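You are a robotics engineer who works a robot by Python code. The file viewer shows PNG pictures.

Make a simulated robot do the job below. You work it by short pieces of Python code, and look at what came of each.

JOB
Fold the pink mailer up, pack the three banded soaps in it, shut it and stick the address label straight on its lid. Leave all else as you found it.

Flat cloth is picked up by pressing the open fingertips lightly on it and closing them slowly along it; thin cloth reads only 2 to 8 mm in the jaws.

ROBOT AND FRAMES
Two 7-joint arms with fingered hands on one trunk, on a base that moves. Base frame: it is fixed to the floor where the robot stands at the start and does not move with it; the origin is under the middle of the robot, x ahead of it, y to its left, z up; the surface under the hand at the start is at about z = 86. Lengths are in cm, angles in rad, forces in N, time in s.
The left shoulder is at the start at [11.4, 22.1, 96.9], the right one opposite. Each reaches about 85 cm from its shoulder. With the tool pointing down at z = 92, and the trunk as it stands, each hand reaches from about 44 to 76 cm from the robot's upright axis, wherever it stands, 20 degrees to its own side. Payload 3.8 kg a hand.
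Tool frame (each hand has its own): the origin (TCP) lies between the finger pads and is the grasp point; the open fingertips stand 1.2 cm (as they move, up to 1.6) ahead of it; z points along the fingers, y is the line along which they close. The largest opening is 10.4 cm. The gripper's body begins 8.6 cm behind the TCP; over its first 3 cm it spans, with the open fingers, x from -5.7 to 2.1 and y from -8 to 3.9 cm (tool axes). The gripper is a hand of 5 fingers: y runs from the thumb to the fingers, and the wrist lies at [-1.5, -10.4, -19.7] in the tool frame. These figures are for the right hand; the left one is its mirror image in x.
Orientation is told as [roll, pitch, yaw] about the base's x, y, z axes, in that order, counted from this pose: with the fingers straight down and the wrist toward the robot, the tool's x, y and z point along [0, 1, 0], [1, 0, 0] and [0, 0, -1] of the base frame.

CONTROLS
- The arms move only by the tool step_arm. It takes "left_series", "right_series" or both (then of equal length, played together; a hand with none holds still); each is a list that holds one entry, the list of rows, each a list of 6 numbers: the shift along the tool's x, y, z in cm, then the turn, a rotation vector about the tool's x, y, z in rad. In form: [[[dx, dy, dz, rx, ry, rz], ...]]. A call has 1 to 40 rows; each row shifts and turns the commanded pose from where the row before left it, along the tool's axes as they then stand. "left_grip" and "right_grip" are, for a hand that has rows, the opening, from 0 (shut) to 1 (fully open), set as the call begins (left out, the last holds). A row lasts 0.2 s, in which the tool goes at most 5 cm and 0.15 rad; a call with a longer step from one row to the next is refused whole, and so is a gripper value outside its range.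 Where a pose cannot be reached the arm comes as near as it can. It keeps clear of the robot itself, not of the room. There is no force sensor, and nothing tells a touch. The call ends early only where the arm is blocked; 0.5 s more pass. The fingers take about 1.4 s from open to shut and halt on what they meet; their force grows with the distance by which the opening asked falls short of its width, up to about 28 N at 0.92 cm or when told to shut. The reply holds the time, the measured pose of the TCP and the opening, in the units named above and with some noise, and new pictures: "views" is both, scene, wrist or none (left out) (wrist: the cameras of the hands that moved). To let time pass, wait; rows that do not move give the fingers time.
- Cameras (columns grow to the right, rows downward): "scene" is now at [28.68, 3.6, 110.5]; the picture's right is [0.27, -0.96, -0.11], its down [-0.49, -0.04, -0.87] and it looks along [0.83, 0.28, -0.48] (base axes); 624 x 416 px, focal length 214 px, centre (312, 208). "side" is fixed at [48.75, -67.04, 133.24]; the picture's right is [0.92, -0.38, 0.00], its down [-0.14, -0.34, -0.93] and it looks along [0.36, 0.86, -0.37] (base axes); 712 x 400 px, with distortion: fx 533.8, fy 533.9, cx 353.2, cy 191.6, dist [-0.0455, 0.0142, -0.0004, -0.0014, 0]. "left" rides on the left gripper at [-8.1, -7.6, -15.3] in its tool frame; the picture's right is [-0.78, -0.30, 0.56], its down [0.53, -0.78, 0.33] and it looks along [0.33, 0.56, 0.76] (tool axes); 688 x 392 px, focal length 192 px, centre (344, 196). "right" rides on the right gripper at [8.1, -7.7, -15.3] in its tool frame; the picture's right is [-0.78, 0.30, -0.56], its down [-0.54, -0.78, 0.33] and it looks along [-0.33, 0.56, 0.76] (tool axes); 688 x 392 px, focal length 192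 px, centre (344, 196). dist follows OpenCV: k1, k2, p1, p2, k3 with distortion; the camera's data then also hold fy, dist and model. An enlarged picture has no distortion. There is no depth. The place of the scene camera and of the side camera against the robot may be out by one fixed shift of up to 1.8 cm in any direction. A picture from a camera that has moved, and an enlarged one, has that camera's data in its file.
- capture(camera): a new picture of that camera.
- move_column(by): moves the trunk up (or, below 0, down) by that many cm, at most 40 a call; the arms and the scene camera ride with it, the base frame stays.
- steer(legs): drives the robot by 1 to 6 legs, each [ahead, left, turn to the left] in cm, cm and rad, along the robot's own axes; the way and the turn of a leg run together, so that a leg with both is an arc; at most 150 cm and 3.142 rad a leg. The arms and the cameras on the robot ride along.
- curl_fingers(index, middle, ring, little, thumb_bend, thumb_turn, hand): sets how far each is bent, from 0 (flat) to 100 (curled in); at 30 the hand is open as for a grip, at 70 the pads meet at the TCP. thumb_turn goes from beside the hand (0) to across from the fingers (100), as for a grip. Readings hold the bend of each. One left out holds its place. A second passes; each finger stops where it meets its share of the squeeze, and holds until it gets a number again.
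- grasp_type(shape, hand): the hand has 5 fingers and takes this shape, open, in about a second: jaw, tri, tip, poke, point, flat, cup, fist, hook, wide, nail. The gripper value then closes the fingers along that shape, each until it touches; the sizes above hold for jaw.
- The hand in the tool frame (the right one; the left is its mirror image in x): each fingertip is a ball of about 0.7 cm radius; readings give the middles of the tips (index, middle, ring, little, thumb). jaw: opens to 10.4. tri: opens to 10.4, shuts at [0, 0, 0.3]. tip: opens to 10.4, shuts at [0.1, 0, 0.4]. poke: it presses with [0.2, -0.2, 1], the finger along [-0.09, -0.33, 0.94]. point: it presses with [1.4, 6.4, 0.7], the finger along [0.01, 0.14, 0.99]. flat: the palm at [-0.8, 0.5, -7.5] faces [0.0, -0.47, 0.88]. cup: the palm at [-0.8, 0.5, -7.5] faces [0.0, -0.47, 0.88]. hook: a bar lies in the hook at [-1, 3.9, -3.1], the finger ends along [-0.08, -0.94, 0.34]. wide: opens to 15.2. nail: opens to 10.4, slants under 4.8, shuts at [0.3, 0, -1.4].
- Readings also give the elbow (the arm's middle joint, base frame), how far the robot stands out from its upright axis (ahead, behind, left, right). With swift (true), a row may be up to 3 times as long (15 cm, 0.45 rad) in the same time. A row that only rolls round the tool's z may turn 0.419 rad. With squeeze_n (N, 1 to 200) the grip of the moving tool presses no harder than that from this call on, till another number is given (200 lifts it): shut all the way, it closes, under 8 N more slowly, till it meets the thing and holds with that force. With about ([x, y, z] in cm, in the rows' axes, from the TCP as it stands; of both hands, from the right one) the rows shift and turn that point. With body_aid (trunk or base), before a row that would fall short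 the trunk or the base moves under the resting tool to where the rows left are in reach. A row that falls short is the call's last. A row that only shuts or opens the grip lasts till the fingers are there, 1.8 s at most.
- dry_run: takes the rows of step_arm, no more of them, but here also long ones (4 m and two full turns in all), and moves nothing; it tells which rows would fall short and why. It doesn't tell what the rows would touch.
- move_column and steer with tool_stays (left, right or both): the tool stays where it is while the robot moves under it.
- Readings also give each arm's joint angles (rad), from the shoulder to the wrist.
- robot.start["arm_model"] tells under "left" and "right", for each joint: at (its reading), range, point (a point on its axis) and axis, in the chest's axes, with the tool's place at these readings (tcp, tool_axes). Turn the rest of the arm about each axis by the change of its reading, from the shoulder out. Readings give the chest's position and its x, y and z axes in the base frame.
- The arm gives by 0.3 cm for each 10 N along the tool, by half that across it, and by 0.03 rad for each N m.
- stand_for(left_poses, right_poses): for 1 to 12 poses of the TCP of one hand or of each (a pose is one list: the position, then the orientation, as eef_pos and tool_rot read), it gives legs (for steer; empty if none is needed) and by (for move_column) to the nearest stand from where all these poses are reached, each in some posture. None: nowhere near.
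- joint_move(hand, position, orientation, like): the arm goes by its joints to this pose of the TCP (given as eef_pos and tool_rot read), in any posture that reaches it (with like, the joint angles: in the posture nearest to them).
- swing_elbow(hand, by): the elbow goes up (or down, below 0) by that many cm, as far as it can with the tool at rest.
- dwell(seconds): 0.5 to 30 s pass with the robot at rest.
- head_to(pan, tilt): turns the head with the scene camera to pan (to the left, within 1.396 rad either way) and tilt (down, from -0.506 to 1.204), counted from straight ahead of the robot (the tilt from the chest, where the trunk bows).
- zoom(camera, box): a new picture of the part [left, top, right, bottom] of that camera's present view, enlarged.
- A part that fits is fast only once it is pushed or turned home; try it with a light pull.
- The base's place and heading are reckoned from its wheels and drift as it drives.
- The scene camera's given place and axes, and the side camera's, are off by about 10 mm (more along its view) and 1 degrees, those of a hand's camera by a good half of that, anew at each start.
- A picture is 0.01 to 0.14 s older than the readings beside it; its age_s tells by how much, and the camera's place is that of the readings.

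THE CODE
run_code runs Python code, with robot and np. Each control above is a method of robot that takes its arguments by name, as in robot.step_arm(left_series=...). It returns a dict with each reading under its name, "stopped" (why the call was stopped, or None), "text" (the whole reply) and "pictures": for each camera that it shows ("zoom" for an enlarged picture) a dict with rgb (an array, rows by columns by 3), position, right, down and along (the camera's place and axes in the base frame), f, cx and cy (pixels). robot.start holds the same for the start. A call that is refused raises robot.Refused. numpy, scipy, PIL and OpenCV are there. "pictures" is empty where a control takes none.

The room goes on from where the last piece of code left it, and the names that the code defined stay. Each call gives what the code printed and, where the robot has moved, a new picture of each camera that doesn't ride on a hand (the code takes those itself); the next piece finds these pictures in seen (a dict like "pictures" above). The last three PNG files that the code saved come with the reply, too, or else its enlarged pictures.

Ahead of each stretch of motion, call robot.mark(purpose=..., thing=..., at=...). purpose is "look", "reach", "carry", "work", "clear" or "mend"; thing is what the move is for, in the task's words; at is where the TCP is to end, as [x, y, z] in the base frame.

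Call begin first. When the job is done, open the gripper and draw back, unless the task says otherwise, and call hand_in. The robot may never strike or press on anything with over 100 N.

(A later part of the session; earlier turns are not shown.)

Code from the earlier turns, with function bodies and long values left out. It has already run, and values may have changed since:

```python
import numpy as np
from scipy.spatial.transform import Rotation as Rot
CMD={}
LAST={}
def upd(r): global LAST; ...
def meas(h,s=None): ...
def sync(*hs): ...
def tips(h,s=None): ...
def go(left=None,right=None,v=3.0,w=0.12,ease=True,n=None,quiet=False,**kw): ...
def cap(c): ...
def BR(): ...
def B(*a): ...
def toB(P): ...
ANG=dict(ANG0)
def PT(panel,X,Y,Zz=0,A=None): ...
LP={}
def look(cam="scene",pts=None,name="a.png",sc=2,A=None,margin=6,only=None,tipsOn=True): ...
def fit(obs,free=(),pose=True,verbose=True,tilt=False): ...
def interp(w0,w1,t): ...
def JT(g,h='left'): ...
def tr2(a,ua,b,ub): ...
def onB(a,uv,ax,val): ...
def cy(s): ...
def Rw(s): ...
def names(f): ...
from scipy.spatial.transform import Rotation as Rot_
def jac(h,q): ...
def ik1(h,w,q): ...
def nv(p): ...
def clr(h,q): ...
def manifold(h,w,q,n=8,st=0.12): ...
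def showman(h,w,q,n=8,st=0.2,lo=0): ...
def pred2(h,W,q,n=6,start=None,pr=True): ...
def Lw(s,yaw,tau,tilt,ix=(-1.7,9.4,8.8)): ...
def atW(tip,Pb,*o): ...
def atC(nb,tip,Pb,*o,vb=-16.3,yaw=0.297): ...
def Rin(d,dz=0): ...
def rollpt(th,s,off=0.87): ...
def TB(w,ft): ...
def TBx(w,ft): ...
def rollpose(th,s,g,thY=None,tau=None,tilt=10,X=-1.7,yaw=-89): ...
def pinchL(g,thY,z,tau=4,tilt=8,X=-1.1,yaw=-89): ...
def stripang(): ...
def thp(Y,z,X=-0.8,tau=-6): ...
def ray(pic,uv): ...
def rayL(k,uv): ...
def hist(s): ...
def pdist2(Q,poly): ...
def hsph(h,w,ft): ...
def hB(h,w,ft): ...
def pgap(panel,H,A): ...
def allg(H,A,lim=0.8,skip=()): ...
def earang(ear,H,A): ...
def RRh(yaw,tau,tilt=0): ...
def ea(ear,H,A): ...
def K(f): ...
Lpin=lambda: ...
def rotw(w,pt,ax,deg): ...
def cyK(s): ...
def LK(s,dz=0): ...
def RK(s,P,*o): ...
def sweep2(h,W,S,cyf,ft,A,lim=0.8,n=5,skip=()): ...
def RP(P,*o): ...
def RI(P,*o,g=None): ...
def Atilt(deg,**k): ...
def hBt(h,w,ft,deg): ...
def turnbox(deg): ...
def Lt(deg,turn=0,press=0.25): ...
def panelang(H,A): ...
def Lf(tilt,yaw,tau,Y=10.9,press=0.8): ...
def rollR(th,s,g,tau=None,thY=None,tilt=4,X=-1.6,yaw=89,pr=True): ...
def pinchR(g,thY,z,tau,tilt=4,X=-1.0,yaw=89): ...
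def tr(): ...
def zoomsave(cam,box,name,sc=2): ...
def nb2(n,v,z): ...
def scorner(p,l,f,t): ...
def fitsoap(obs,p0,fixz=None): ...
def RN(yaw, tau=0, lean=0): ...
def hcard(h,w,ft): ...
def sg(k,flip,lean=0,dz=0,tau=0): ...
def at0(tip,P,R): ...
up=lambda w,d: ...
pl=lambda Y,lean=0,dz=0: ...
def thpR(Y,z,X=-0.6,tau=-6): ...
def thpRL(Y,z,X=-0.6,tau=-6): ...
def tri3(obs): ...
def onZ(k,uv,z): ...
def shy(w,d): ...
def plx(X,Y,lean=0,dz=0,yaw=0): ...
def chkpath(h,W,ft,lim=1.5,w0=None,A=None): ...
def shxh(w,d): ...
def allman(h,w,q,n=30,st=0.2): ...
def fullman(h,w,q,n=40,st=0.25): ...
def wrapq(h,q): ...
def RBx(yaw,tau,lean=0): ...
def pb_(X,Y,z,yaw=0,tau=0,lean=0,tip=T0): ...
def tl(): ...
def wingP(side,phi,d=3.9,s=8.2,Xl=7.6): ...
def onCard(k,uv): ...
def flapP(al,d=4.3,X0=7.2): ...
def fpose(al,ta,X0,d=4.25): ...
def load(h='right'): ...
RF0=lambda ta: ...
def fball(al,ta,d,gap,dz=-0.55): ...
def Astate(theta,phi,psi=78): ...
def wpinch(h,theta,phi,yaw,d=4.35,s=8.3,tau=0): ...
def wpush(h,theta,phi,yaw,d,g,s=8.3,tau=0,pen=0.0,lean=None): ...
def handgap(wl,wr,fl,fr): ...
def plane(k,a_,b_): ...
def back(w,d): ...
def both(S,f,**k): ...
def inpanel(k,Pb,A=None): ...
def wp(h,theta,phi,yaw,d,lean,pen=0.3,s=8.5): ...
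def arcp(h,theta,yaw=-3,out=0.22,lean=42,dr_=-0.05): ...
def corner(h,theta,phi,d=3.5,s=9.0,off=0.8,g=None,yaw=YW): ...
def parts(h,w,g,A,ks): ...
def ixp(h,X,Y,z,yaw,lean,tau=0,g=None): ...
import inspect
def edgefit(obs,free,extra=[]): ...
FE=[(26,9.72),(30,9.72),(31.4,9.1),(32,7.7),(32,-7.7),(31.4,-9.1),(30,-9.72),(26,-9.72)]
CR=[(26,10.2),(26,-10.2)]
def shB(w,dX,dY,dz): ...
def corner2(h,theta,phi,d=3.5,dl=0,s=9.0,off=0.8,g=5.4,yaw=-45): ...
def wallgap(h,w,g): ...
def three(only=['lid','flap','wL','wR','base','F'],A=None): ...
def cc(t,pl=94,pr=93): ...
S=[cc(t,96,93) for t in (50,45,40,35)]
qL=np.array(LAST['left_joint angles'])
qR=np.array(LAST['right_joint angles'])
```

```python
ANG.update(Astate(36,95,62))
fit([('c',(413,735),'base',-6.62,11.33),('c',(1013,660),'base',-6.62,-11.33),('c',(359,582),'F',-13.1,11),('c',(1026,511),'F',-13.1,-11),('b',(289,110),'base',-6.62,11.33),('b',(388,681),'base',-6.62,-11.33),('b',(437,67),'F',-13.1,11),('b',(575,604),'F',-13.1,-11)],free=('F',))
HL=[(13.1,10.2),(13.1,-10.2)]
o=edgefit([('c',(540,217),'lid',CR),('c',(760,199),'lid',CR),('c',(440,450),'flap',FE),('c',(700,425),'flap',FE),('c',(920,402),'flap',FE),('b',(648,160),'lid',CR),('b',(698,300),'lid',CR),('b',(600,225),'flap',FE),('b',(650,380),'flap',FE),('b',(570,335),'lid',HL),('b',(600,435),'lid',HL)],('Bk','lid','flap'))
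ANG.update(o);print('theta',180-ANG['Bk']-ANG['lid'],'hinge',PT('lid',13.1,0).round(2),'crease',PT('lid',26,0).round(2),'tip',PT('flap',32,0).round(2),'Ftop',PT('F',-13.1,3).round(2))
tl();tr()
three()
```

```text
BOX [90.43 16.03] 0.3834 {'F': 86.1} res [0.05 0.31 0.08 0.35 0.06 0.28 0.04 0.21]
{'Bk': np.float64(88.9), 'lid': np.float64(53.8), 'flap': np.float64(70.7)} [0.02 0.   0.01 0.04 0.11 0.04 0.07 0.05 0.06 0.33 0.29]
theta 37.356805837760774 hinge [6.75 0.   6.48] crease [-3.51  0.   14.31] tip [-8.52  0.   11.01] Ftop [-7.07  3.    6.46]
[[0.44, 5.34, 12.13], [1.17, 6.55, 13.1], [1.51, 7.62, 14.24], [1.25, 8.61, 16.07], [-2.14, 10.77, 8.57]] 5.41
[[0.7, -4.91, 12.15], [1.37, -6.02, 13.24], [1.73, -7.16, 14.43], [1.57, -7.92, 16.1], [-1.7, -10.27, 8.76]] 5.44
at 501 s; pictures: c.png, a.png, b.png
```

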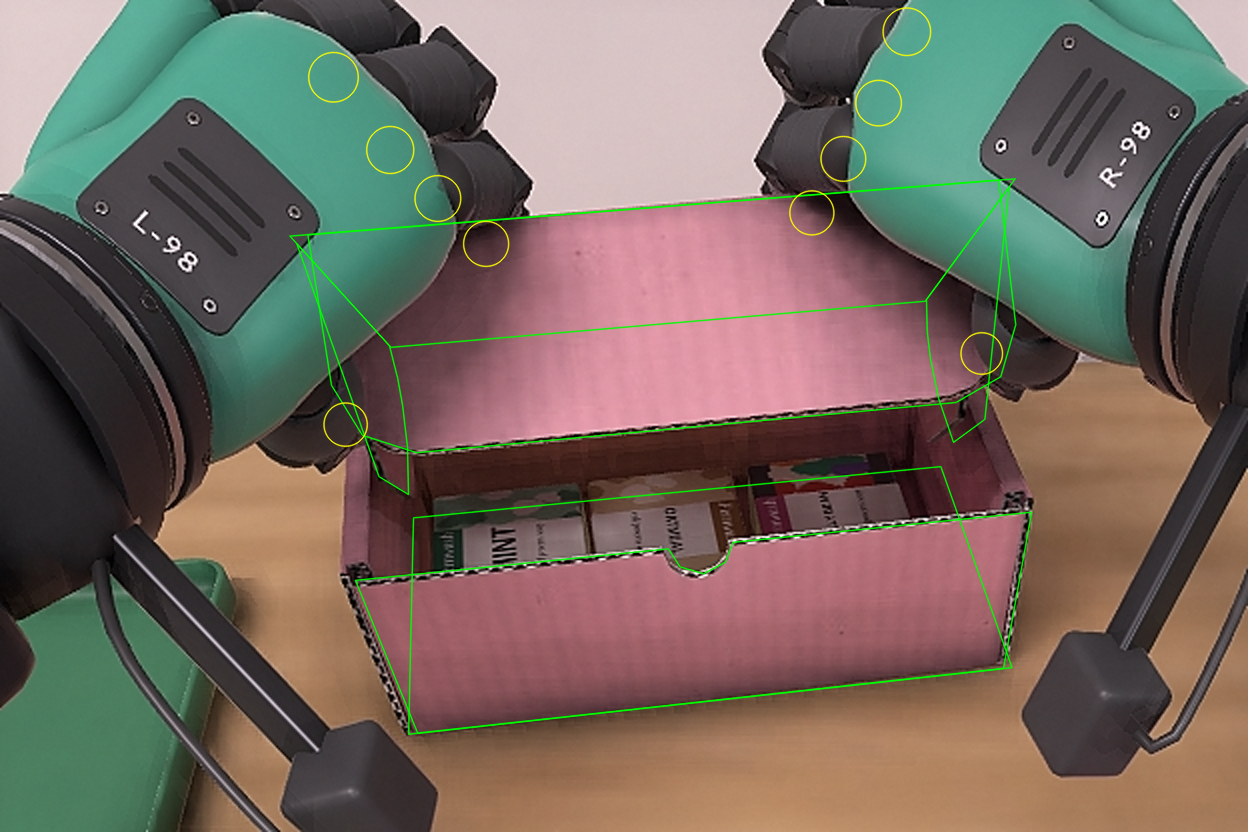

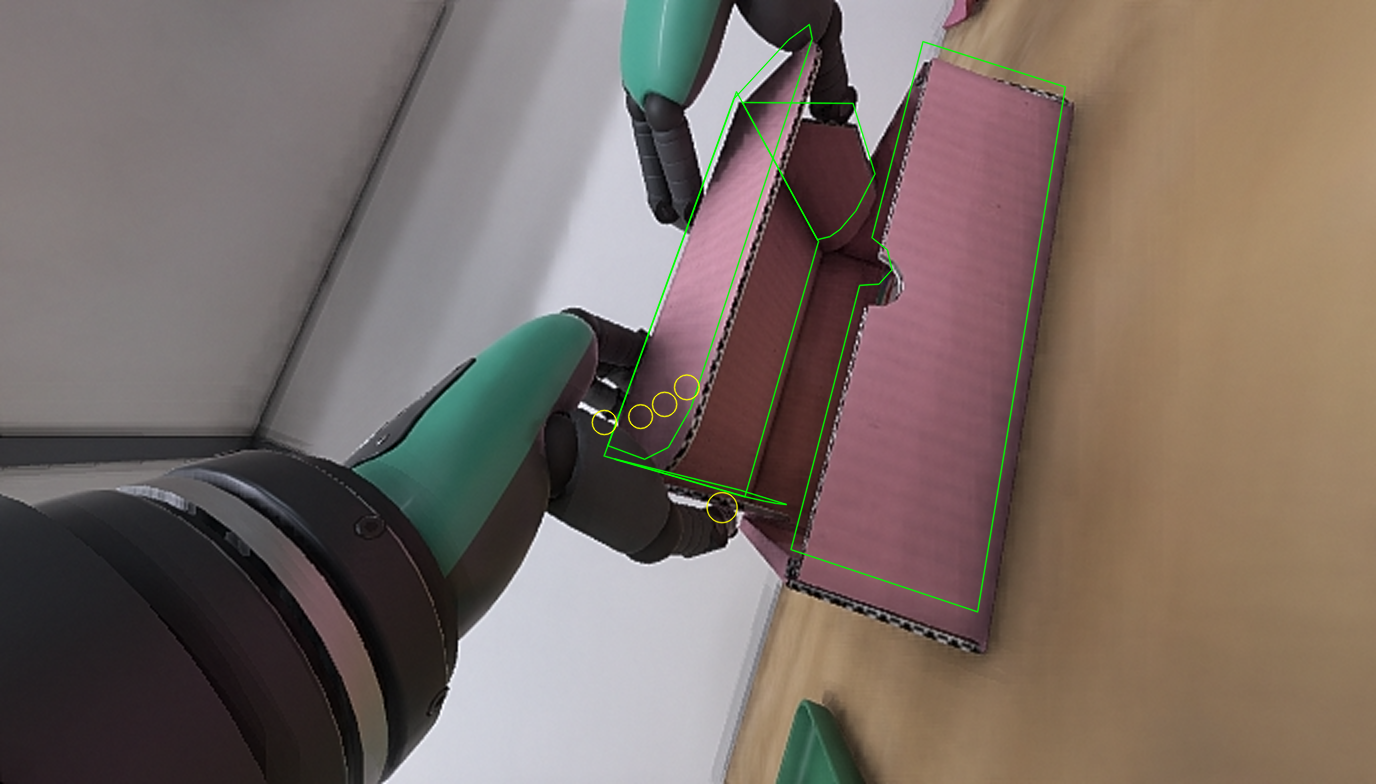

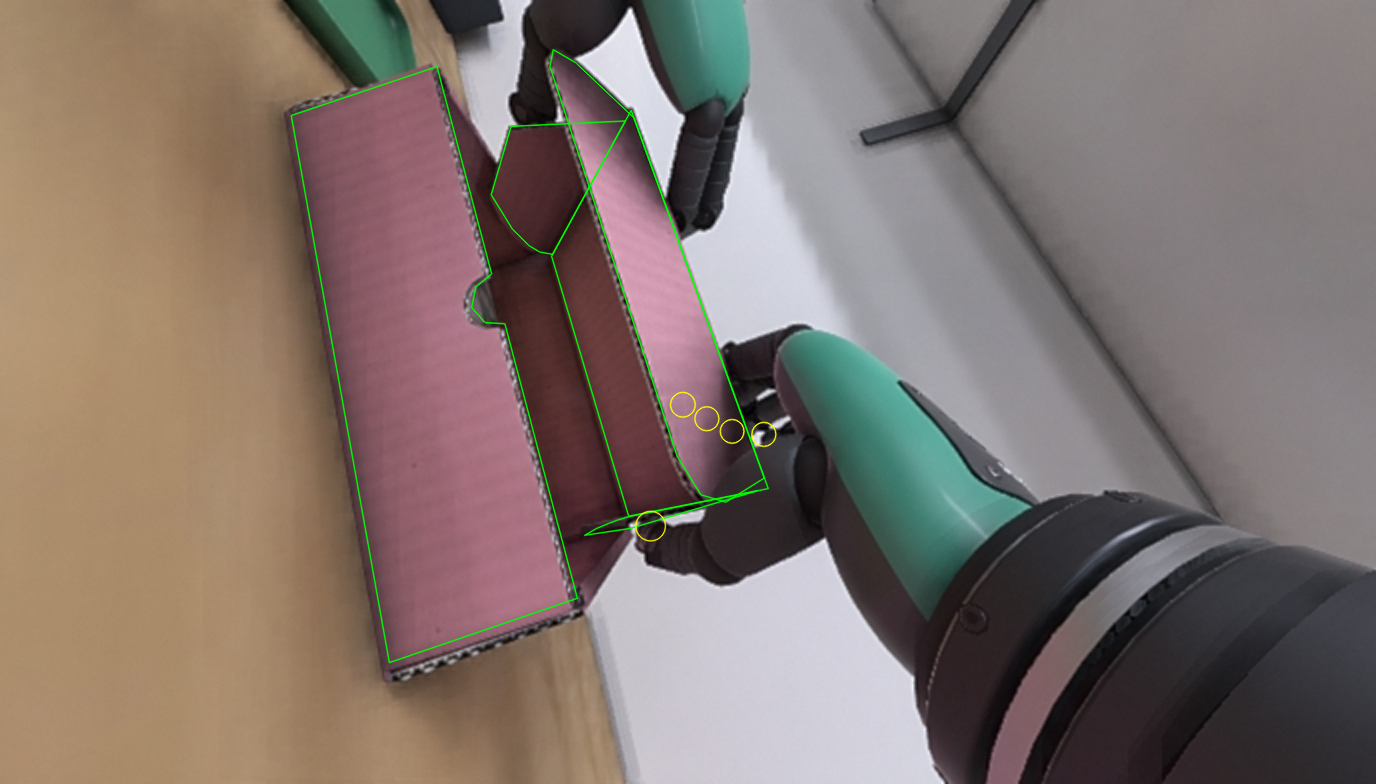

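```python
def fp(theta,psi,e=3.2,Y=-3.5,g=5.4,lift=0.0,off=0.85,h='right'):
    th=np.radians(theta);ps=np.radians(psi);u=np.array([-np.cos(th),np.sin(th)]);n=np.array([np.sin(th),np.cos(th)])
    cr=PT('lid',13.1,0)[[0,2]]+12.9*u
    t_=np.array([e*np.cos(ps)+off*np.sin(ps),-e*np.sin(ps)+off*np.cos(ps)])
    al=np.degrees(np.arcsin(min(1,(0.85+lift-t_[1])/(g+1.5))))
    Pt=cr+t_[0]*u+t_[1]*n
    return at0(JT(g/10.4,h)[4],B(np.array([Pt[0],Y,Pt[1]])),RBx(0,al-theta+1,0)),al-theta,Pt
def tp(X,Y,z,yaw,tau,lean=0,g=5.4,h='right'): return at0(JT(g/10.4,h)[4],B(np.array([X,Y,z],float)),RBx(yaw,tau,lean))
for a_ in [(37,70,3.2,-3.5,5.4,2.0,2.0),(37,70,3.2,-3.5,5.4,1.6),(37,87,3.2,-3.5,5.4,0.9),(36,103,3.2,-3.5,5.4,0.2),(30,103),(21,103)]:
    w,ta,Pt=fp(*a_);print(a_,round(ta,1),Pt.round(2),allg(hB('right',w,JT(.52,'right')),Astate(a_[0],88,a_[1]),1.6),handgap(CMD['left'],w,JT(.52),JT(.52,'right')))
c0=CMD['right']
f0=fp(37,70,3.2,-3.5,5.4,2.0,2.0)[0]
r1=shB(c0,0.3,-1.6,2.0)
mid=interp(c0,f0,0.4);r2=at0(JT(.52,'right')[4],B(np.array([-4.0,-12.0,14.2])),mid[1])
mid=interp(c0,f0,0.75);r3=at0(JT(.52,'right')[4],B(np.array([-7.3,-7.5,15.6])),mid[1])
WR=[r1,r2,r3,f0]
chkpath('right',WR,JT(.52,'right'),2.5,A=Astate(37,88,70))
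print([handgap(CMD['left'],w,JT(.52),JT(.52,'right')) for w in WR])
q=pred2('right',WR+[fp(36,103)[0],fp(21,103)[0]],np.array(LAST['right_joint angles']))
```

```text
(37, 70, 3.2, -3.5, 5.4, 2.0, 2.0) 11.6 [-7.33 14.18] {'flap': (1.2, 'thumb')} (6.4, 'index')
(37, 70, 3.2, -3.5, 5.4, 1.6) 11.5 [-6.7  13.21] {'flap': (0.1, 'thumb')} (6.5, 'index')
(37, 87, 3.2, -3.5, 5.4, 0.9) 8.3 [-6.26 12.34] {'lid': (1.0, 'middle'), 'flap': (0.1, 'thumb')} (6.5, 'index')
(36, 103, 3.2, -3.5, 5.4, 0.2) 3.2 [-5.72 11.45] {'lid': (0.3, 'middle'), 'flap': (0.1, 'thumb')} (6.3, 'index')
(30, 103) 7.1 [-6.17 10.12] {'lid': (0.1, 'middle'), 'flap': (0.1, 'thumb')} (6.0, 'index')
(21, 103) 16.1 [-6.58  8.05] {'F': (0.9, 'thumb'), 'lid': (0.1, 'middle'), 'flap': (0.1, 'thumb')} (4.1, 'wrist')
{'F': (2.4, 'thumb'), 'lid': (0.1, 'index'), 'flap': (0.1, 'index'), 'eFR': (1.6, 'thumb'), 'oR': (1.4, 'thumb'), 'sR': (1.4, 'thumb'), 'iR': (1.4, 'thumb'), 'wR': (-0.5, 'thumb')}
{'lid': (1.1, 'thumb'), 'flap': (1.5, 'thumb'), 'wR': (1.1, 'thumb')}
{'lid': (0.7, 'thumb'), 'flap': (0.7, 'thumb'), 'wR': (1.2, 'thumb')}
{'flap': (1.2, 'thumb'), 'lid': (2.1, 'middle')}
[(9.4, 'index'), (11.9, 'middle'), (9.4, 'index'), (6.4, 'index')]
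0 el [ 51.3 -56.7 105.8] wr [ 72.7 -31.7 105.4] [ 1.59  0.95 -1.47  2.    0.14 -0.44  0.72] clr [9. 9. 9. 9.] 
1 el [ 53.  -55.6 109.7] wr [ 71.5 -28.6 113.2] [ 1.8   0.89 -1.47  2.03  0.59 -0.85  0.77] clr [9. 9. 9. 9.] 
2 el [ 56.6 -51.8 111.8] wr [ 70.7 -22.7 118. ] [ 1.87  0.71 -1.41  1.99  0.81 -1.23  0.99] clr [9. 9. 9. 9.] 
3 el [ 59.5 -47.6 111.9] wr [ 73.1 -18.3 118.6] [ 1.87  0.53 -1.4   1.83  0.92 -1.39  1.15] clr [9. 9. 9. 9.] 
4 el [ 60.8 -45.2 111.2] wr [ 78.1 -17.9 117.6] [ 1.84  0.44 -1.4   1.61  1.06 -1.39  1.02] clr [9. 9. 9. 9.] 
5 el [ 59.2 -48.4 109.1] wr [ 72.4 -18.3 111.6] [ 1.77  0.57 -1.49  1.9   0.7  -1.29  1.26] clr [9. 9. 9. 9.]
at 501 s; pictures: none, as the robot has not moved
```

```python
WR[2]=shB(WR[2],-0.3,0,0.5)
robot.mark(purpose='reach',thing='tuck flap of the pink mailer',at=list(map(float,f0[0])))
go(right=WR,v=2.2,w=0.12,quiet=True)
tl();tr()
three(A=Astate(37.4,88,70.7))
```

```text
[[0.42, 5.46, 12.13], [1.15, 6.67, 13.1], [1.5, 7.74, 14.24], [1.24, 8.74, 16.07], [-2.16, 10.88, 8.56]] 5.29
[[-1.14, -2.37, 15.51], [-1.1, -3.94, 15.62], [-1.17, -5.57, 16.05], [-1.05, -6.97, 17.23], [-7.77, -3.08, 14.11]] 5.42
at 504 s; pictures: scene, side, c.png, a.png, b.png
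```

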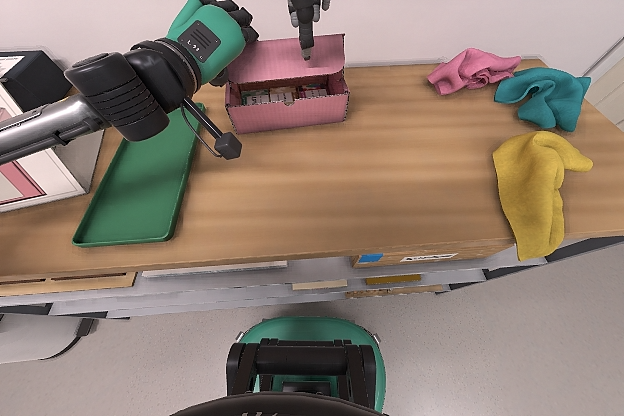

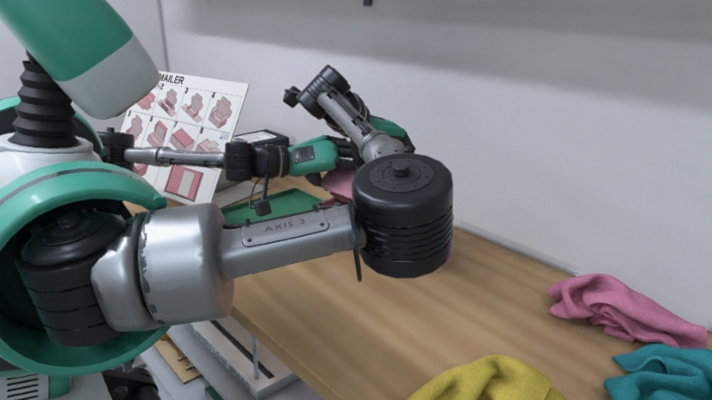

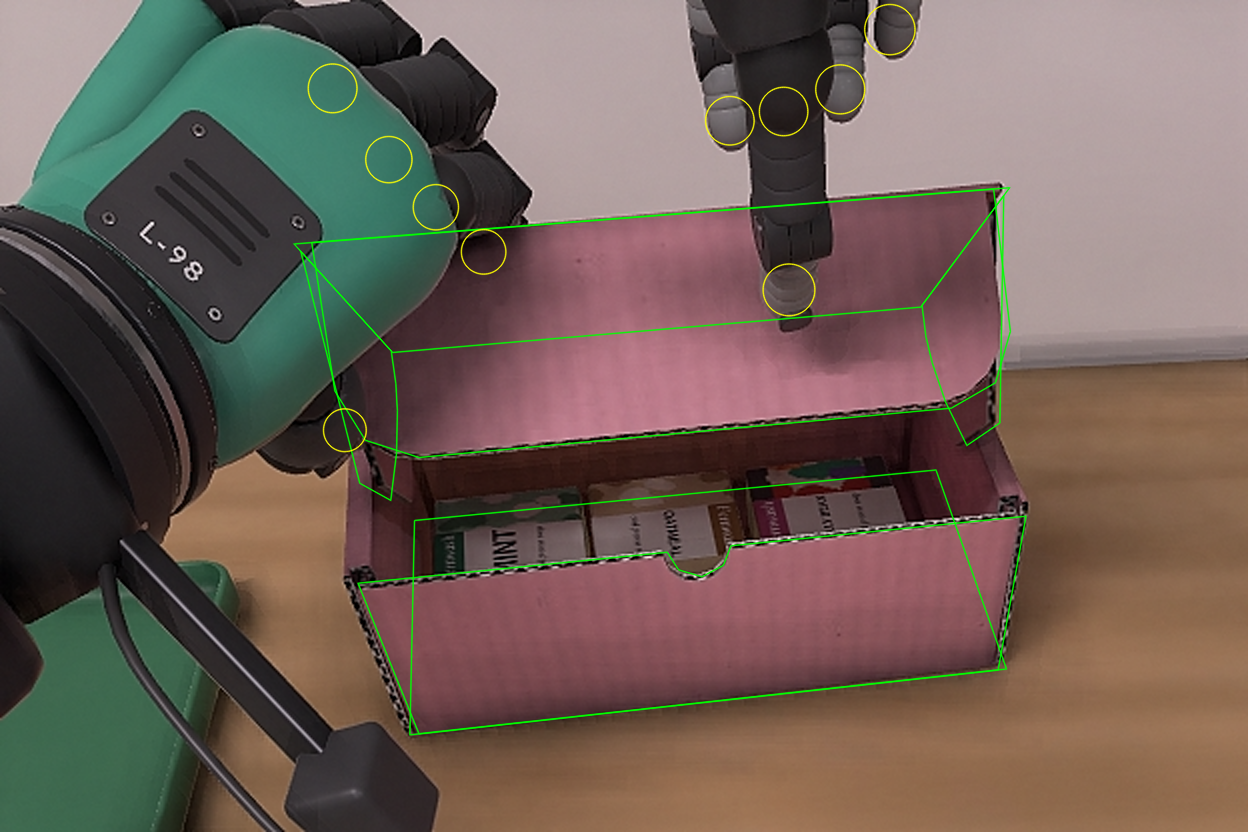

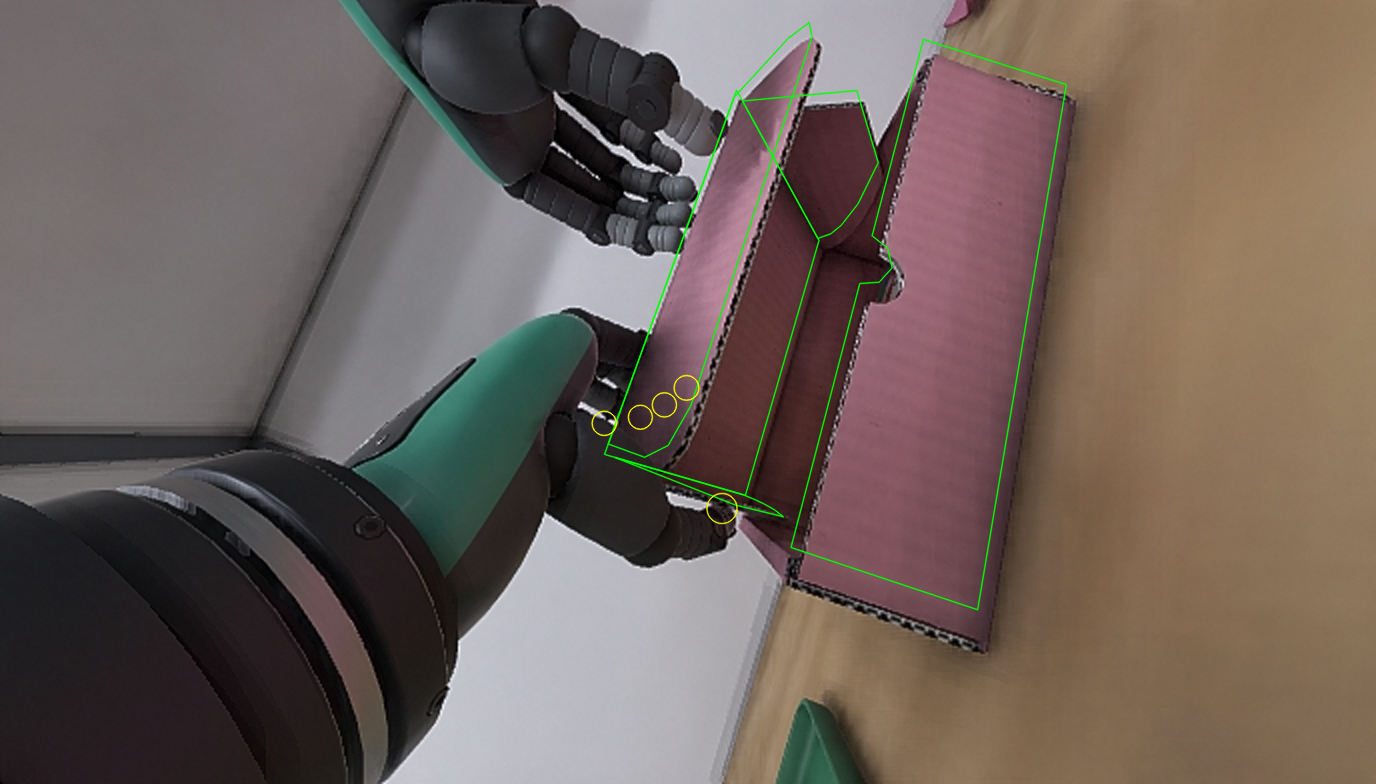

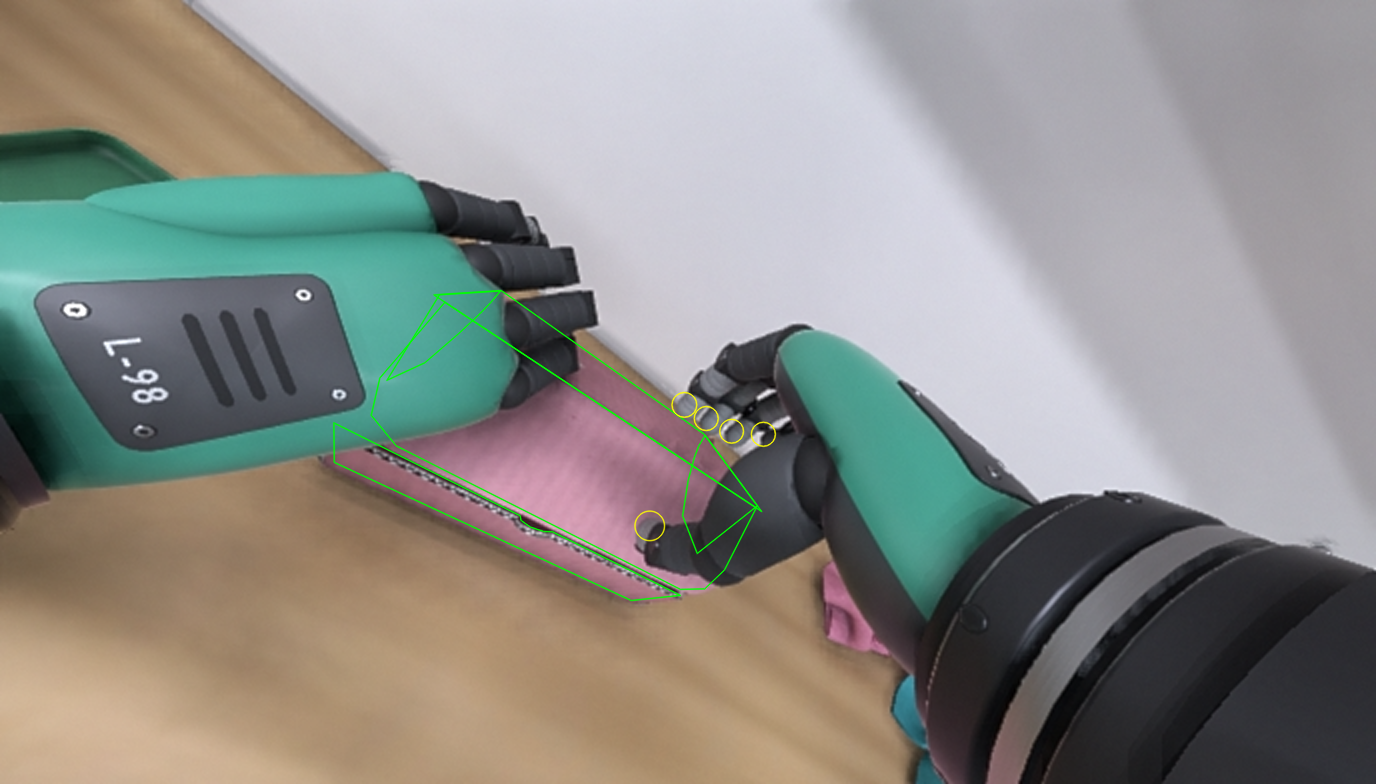

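```python
pm,Rm=meas('right');FTr=(tips('right')-pm)@Rm;print(FTr.round(2),((pm-CMD['right'][0])@BR()).round(2),np.degrees((Rot.from_matrix(Rm)*Rot.from_matrix(CMD['right'][1]).inv()).as_rotvec()@BR()).round(1))
def fp(theta,psi,e=3.2,Y=-3.2,lift=0.0,off=0.85):
    th=np.radians(theta);ps=np.radians(psi);u=np.array([-np.cos(th),np.sin(th)]);n=np.array([np.sin(th),np.cos(th)])
    cr=PT('lid',13.1,0)[[0,2]]+12.9*u
    t_=np.array([e*np.cos(ps)+off*np.sin(ps),-e*np.sin(ps)+off*np.cos(ps)])
    ch=FTr[:2].mean(0)-FTr[4];L_=np.hypot(ch[1],ch[2]);a0=np.degrees(np.arctan2(ch[2],ch[1]))
    al=np.degrees(np.arcsin(min(1,(0.85+lift-t_[1])/L_)))
    Pt=cr+t_[0]*u+t_[1]*n
    return at0(FTr[4],B(np.array([Pt[0],Y,Pt[1]])),RBx(0,al-theta+a0,0))
WR=[fp(37,70,lift=1.6),fp(35.5,87,lift=0.9),fp(33,100,lift=0.3),fp(31,104,lift=0.1)]
for w in WR: print(toB(w[0]+FTr@w[1].T).round(2)[[0,1,4]].tolist())
robot.mark(purpose='work',thing='tuck the flap of the pink mailer',at=list(map(float,WR[-1][0])))
go(right=WR,v=0.8,w=0.06,quiet=True)
tl();tr()
three(A=Astate(31,88,104))
```

```text
[[ 0.48  3.39  0.43]
 [-1.09  3.4   0.35]
 [-2.73  3.38 -0.06]
 [-4.16  3.71 -1.17]
 [-0.03 -3.41  0.38]] [-0.56  0.56 -0.  ] [-1.2  0.2  1.5]
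[[-0.05, -2.69, 14.63], [-0.06, -4.26, 14.71], [-6.7, -3.2, 13.21]]
[[0.28, -2.69, 13.2], [0.28, -4.26, 13.28], [-6.41, -3.2, 11.99]]
[[0.64, -2.69, 11.78], [0.64, -4.26, 11.86], [-6.1, -3.2, 10.89]]
[[0.69, -2.69, 11.19], [0.68, -4.26, 11.27], [-6.06, -3.2, 10.31]]
[[0.48, 5.43, 12.08], [1.21, 6.63, 13.05], [1.56, 7.71, 14.19], [1.3, 8.7, 16.02], [-2.09, 10.86, 8.51]] 5.35
[[0.15, -1.94, 11.34], [0.27, -3.59, 11.51], [-0.13, -5.11, 11.77], [-0.08, -6.7, 13.06], [-6.58, -2.76, 10.46]] 5.42
at 506 s; pictures: scene, side, c.png, a.png, b.png
```

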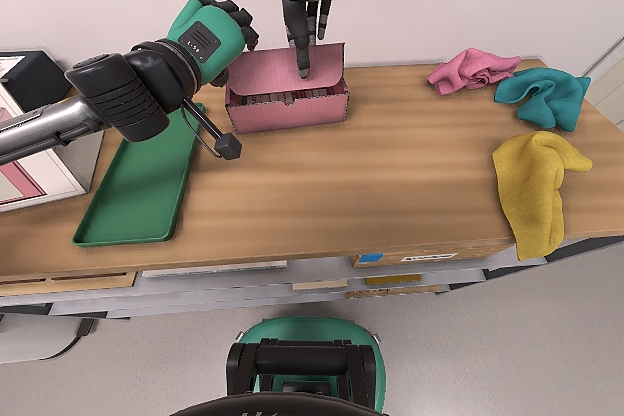

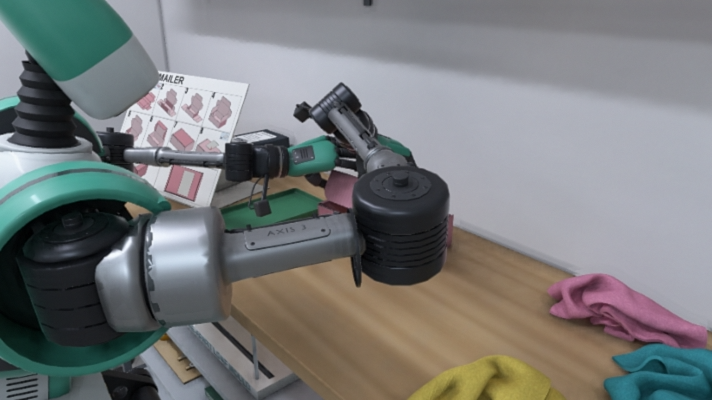

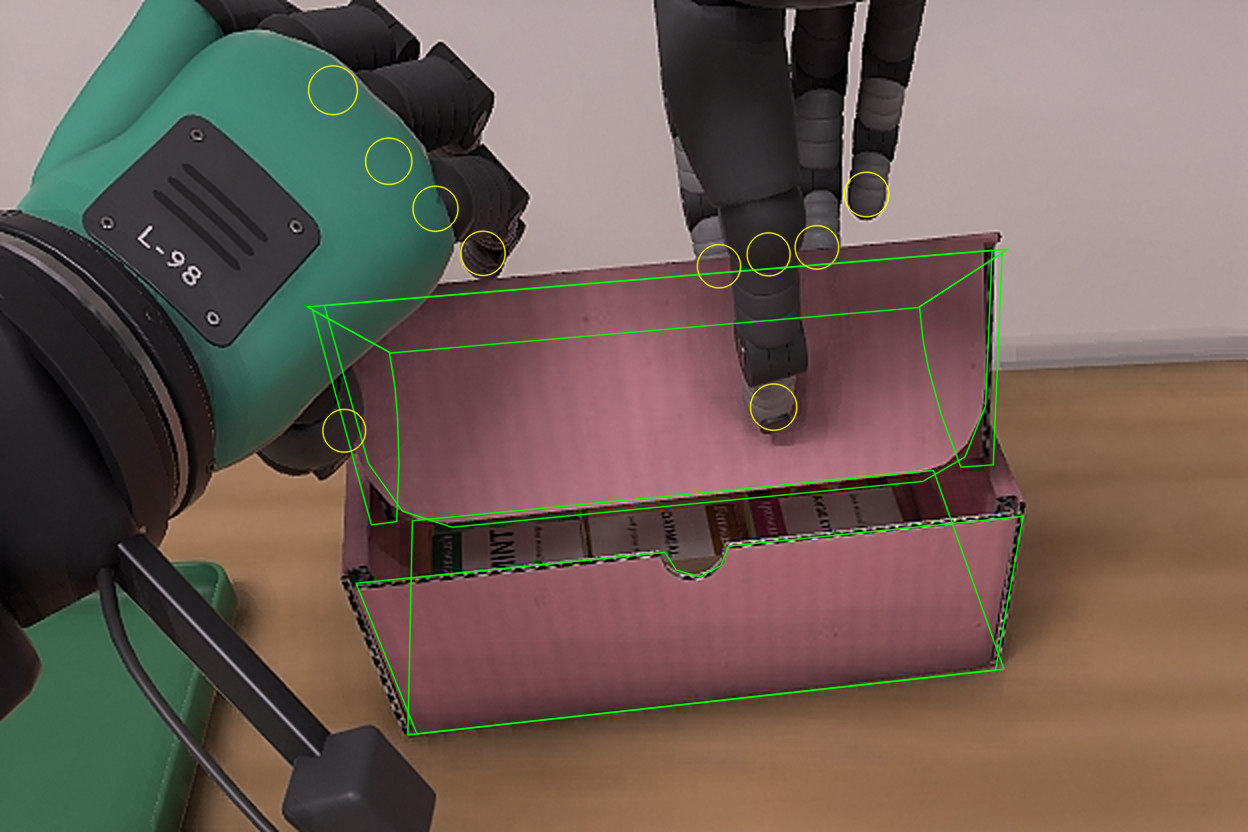

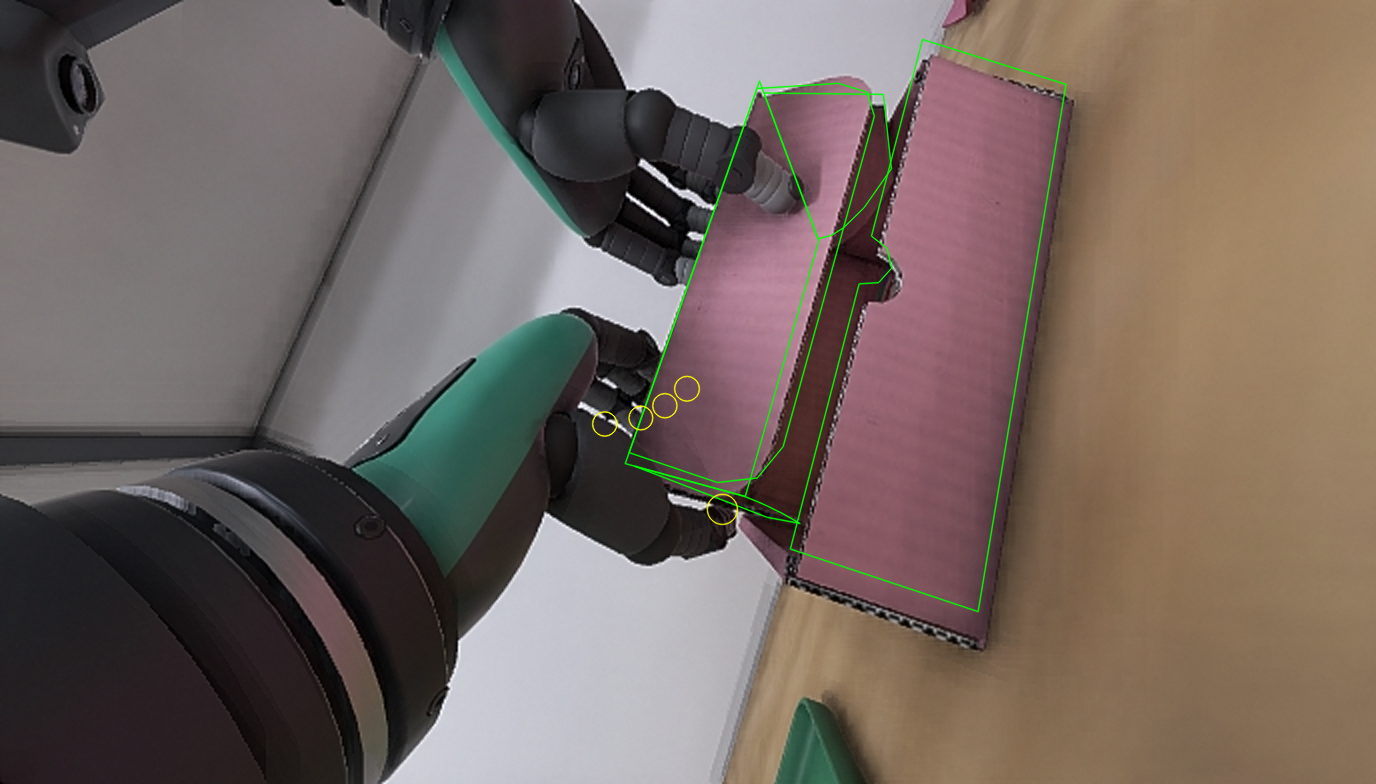

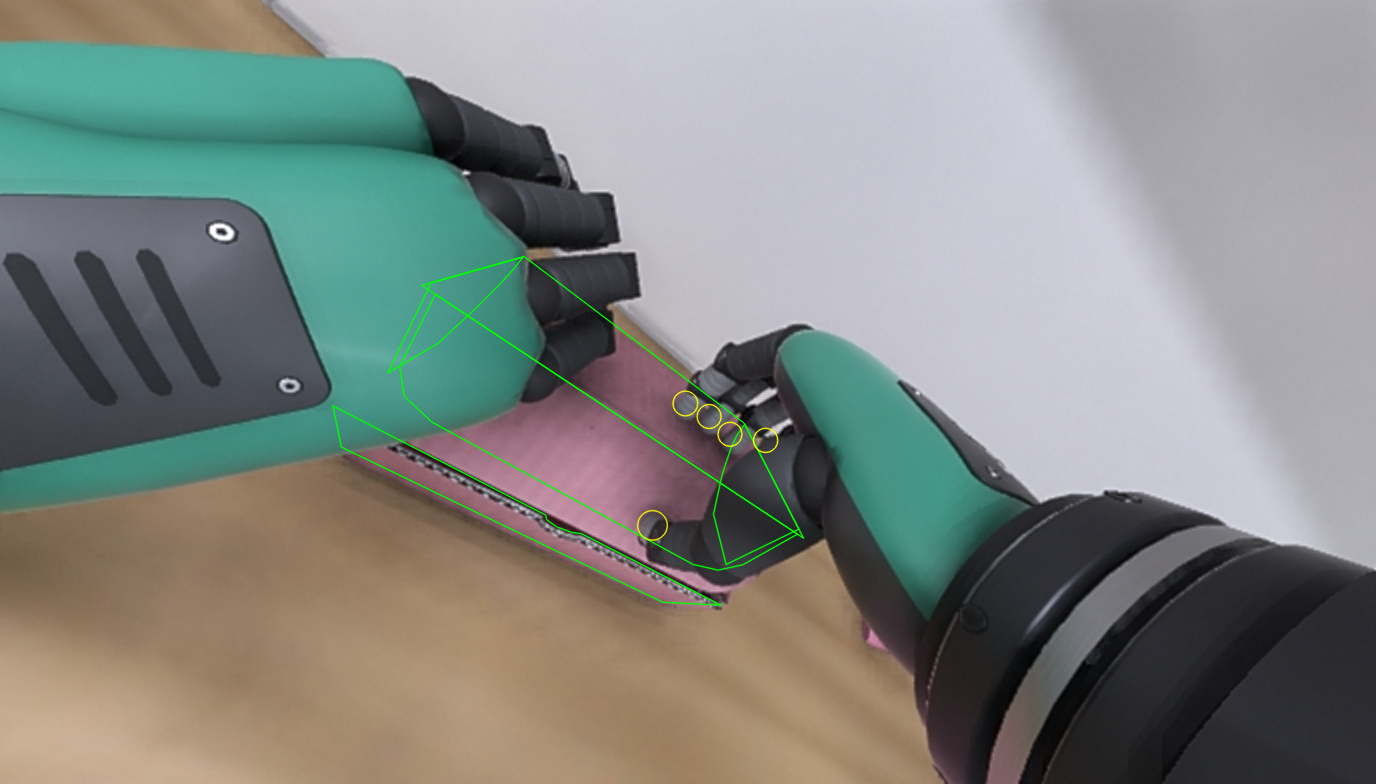

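```python
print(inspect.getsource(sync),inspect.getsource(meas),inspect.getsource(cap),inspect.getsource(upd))
def avgmeas(n=8):
    o={'left':[],'right':[]}
    for i in range(n):
        r=upd(robot.capture(camera='right'))
        for h in o: o[h].append(meas(h))
    return {h:(np.mean([m[0] for m in v],0),Rot.from_matrix([m[1] for m in v]).mean().as_matrix()) for h,v in o.items()}
AM=avgmeas()
for h in AM: print(h,((AM[h][0]-CMD[h][0])@BR()).round(2),np.degrees((Rot.from_matrix(AM[h][1])*Rot.from_matrix(CMD[h][1]).inv()).as_rotvec()@BR()).round(1))
ANG.update(Astate(32,88,95))
o=edgefit([('c',(520,277),'lid',CR),('c',(930,238),'lid',CR),('c',(500,519),'flap',FE),('c',(700,494),'flap',FE),('c',(900,473),'flap',FE),('b',(430,447),'flap',FE),('b',(600,535),'flap',FE)],('lid','flap'))
ANG.update(o);print('theta',180-ANG['Bk']-ANG['lid'],'crease',PT('lid',26,0).round(2),'tip',PT('flap',32,0).round(2))
```

```text
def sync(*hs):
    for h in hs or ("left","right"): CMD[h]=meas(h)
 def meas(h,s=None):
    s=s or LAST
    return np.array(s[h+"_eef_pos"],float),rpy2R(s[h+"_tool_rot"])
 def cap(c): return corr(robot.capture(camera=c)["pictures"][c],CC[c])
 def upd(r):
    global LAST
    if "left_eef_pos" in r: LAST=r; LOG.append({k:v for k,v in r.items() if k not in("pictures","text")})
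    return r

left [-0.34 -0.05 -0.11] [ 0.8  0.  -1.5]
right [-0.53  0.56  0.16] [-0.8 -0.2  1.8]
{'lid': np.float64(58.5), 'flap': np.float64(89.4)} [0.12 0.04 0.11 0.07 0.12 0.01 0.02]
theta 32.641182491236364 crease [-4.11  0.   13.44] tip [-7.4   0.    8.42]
at 506 s; pictures: none, as the robot has not moved
```

```python
for h in AM: CMD[h]=AM[h]
pz=B([[-8,6,5],[-8,-10,5],[-3,6,14],[-3,-10,14]])
p=look('right',pz,'e.png',2,only=['flap','F','lid'],tipsOn=False);print(toB(p['position']).round(1))
p=look('left',B([[-8,11,5],[-8,-11,5],[-3,11,14],[-3,-11,14]]),'f.png',2,only=['flap','F'],tipsOn=False);print(toB(p['position']).round(1))
print(toB(LP['c'][0]['position']).round(1))
```

```text
[-13.4   5.6  25.7]
[-20.2   8.9  10.3]
[-43.1   1.6  30.3]
at 506 s; pictures: e.png, f.png
```

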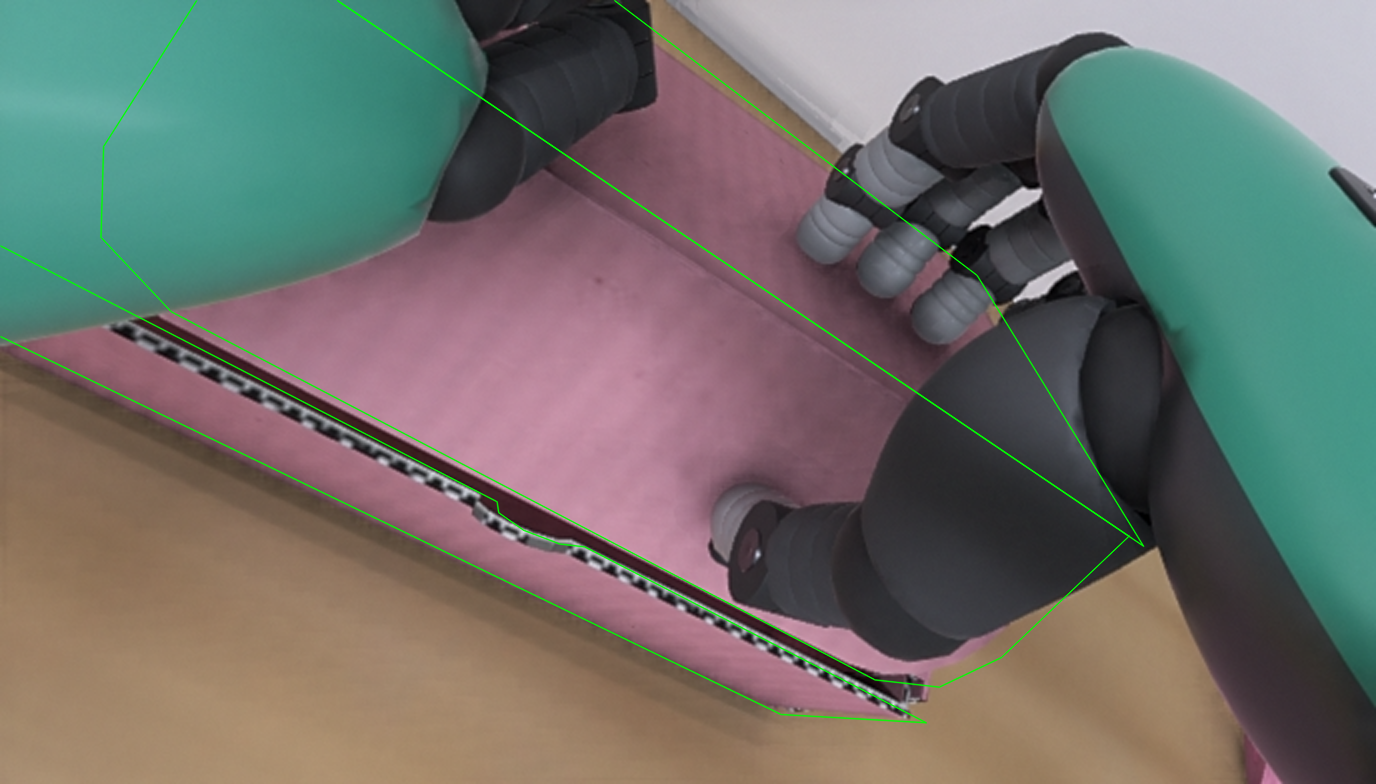

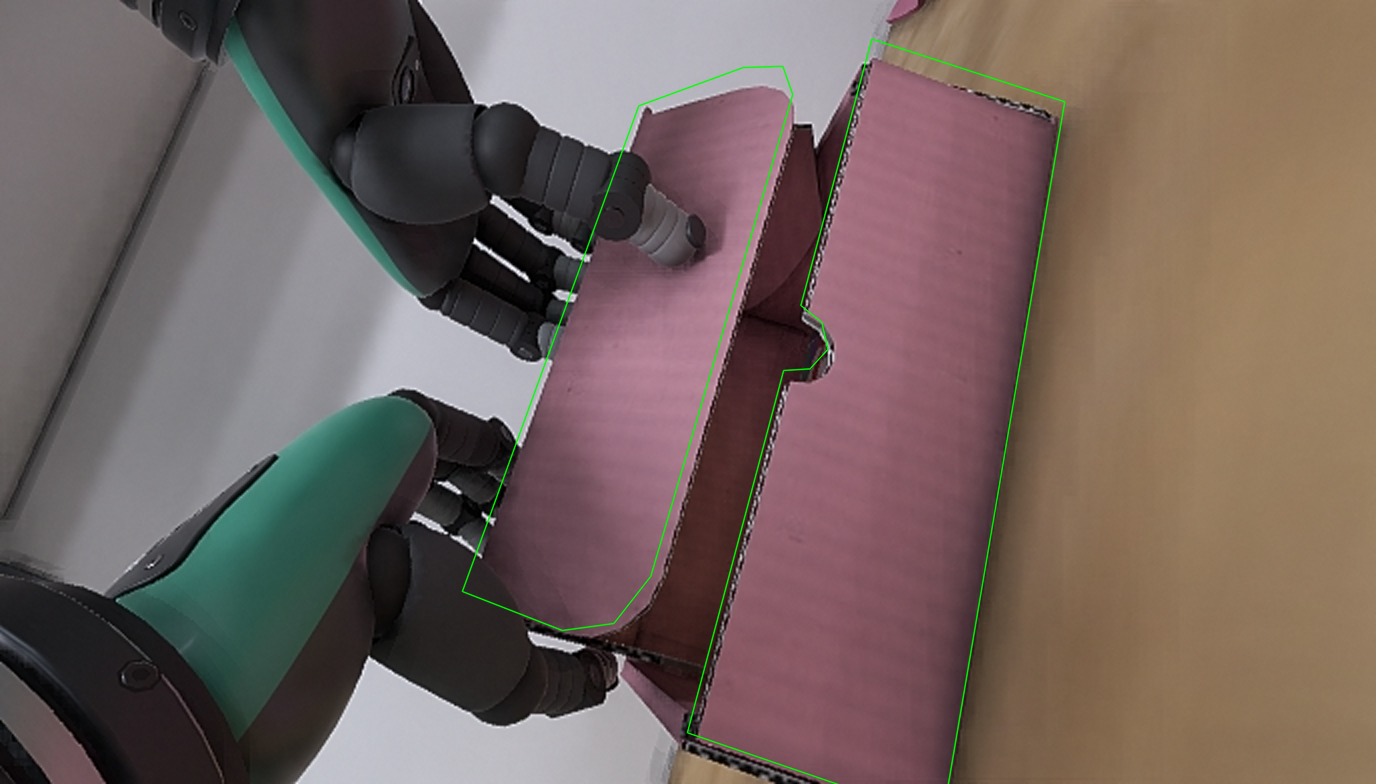

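```python
HG=np.array([6.75,0,6.48])
def hrot(w,deg):
    Rr=Rot_.from_rotvec(-BR()[:,1]*np.radians(deg)).as_matrix();c=B(HG);return (c+Rr@(w[0]-c),Rr@w[1])
wa=shB(CMD['right'],0.72,0,-0.38)
WR=[wa,hrot(wa,2.5),hrot(wa,5)]
print(toB(WR[-1][0]+FTr@WR[-1][1].T).round(2)[[0,1,4]].tolist())
robot.mark(purpose='work',thing='tuck the flap of the pink mailer',at=list(map(float,WR[-1][0])))
go(right=WR,v=0.6,w=0.05,quiet=True)
tr()
ANG.update(Astate(27.5,88,102))
pz=B([[-8,6,5],[-8,-10,5],[-3,6,14],[-3,-10,14]])
p=look('right',pz,'e.png',2,only=['F'],tipsOn=False)
p=look('left',B([[-8,11,5],[-8,-11,5],[-3,11,14],[-3,-11,14]]),'f.png',2,only=['F'],tipsOn=False)
look('scene',B([[-9,16,0],[-9,-16,0],[9,16,14],[9,-16,14]]),'c.png',2,only=['F','flap','base'])
```

```text
[[0.49, -2.02, 10.44], [0.53, -3.59, 10.55], [-6.13, -2.76, 8.97]]
[[0.67, -2.19, 10.57], [0.77, -3.83, 10.76], [0.22, -5.41, 11.05], [0.26, -6.91, 12.23], [-6.16, -2.91, 9.17]] 5.44
at 508 s; pictures: scene, side, e.png, f.png, c.png
```

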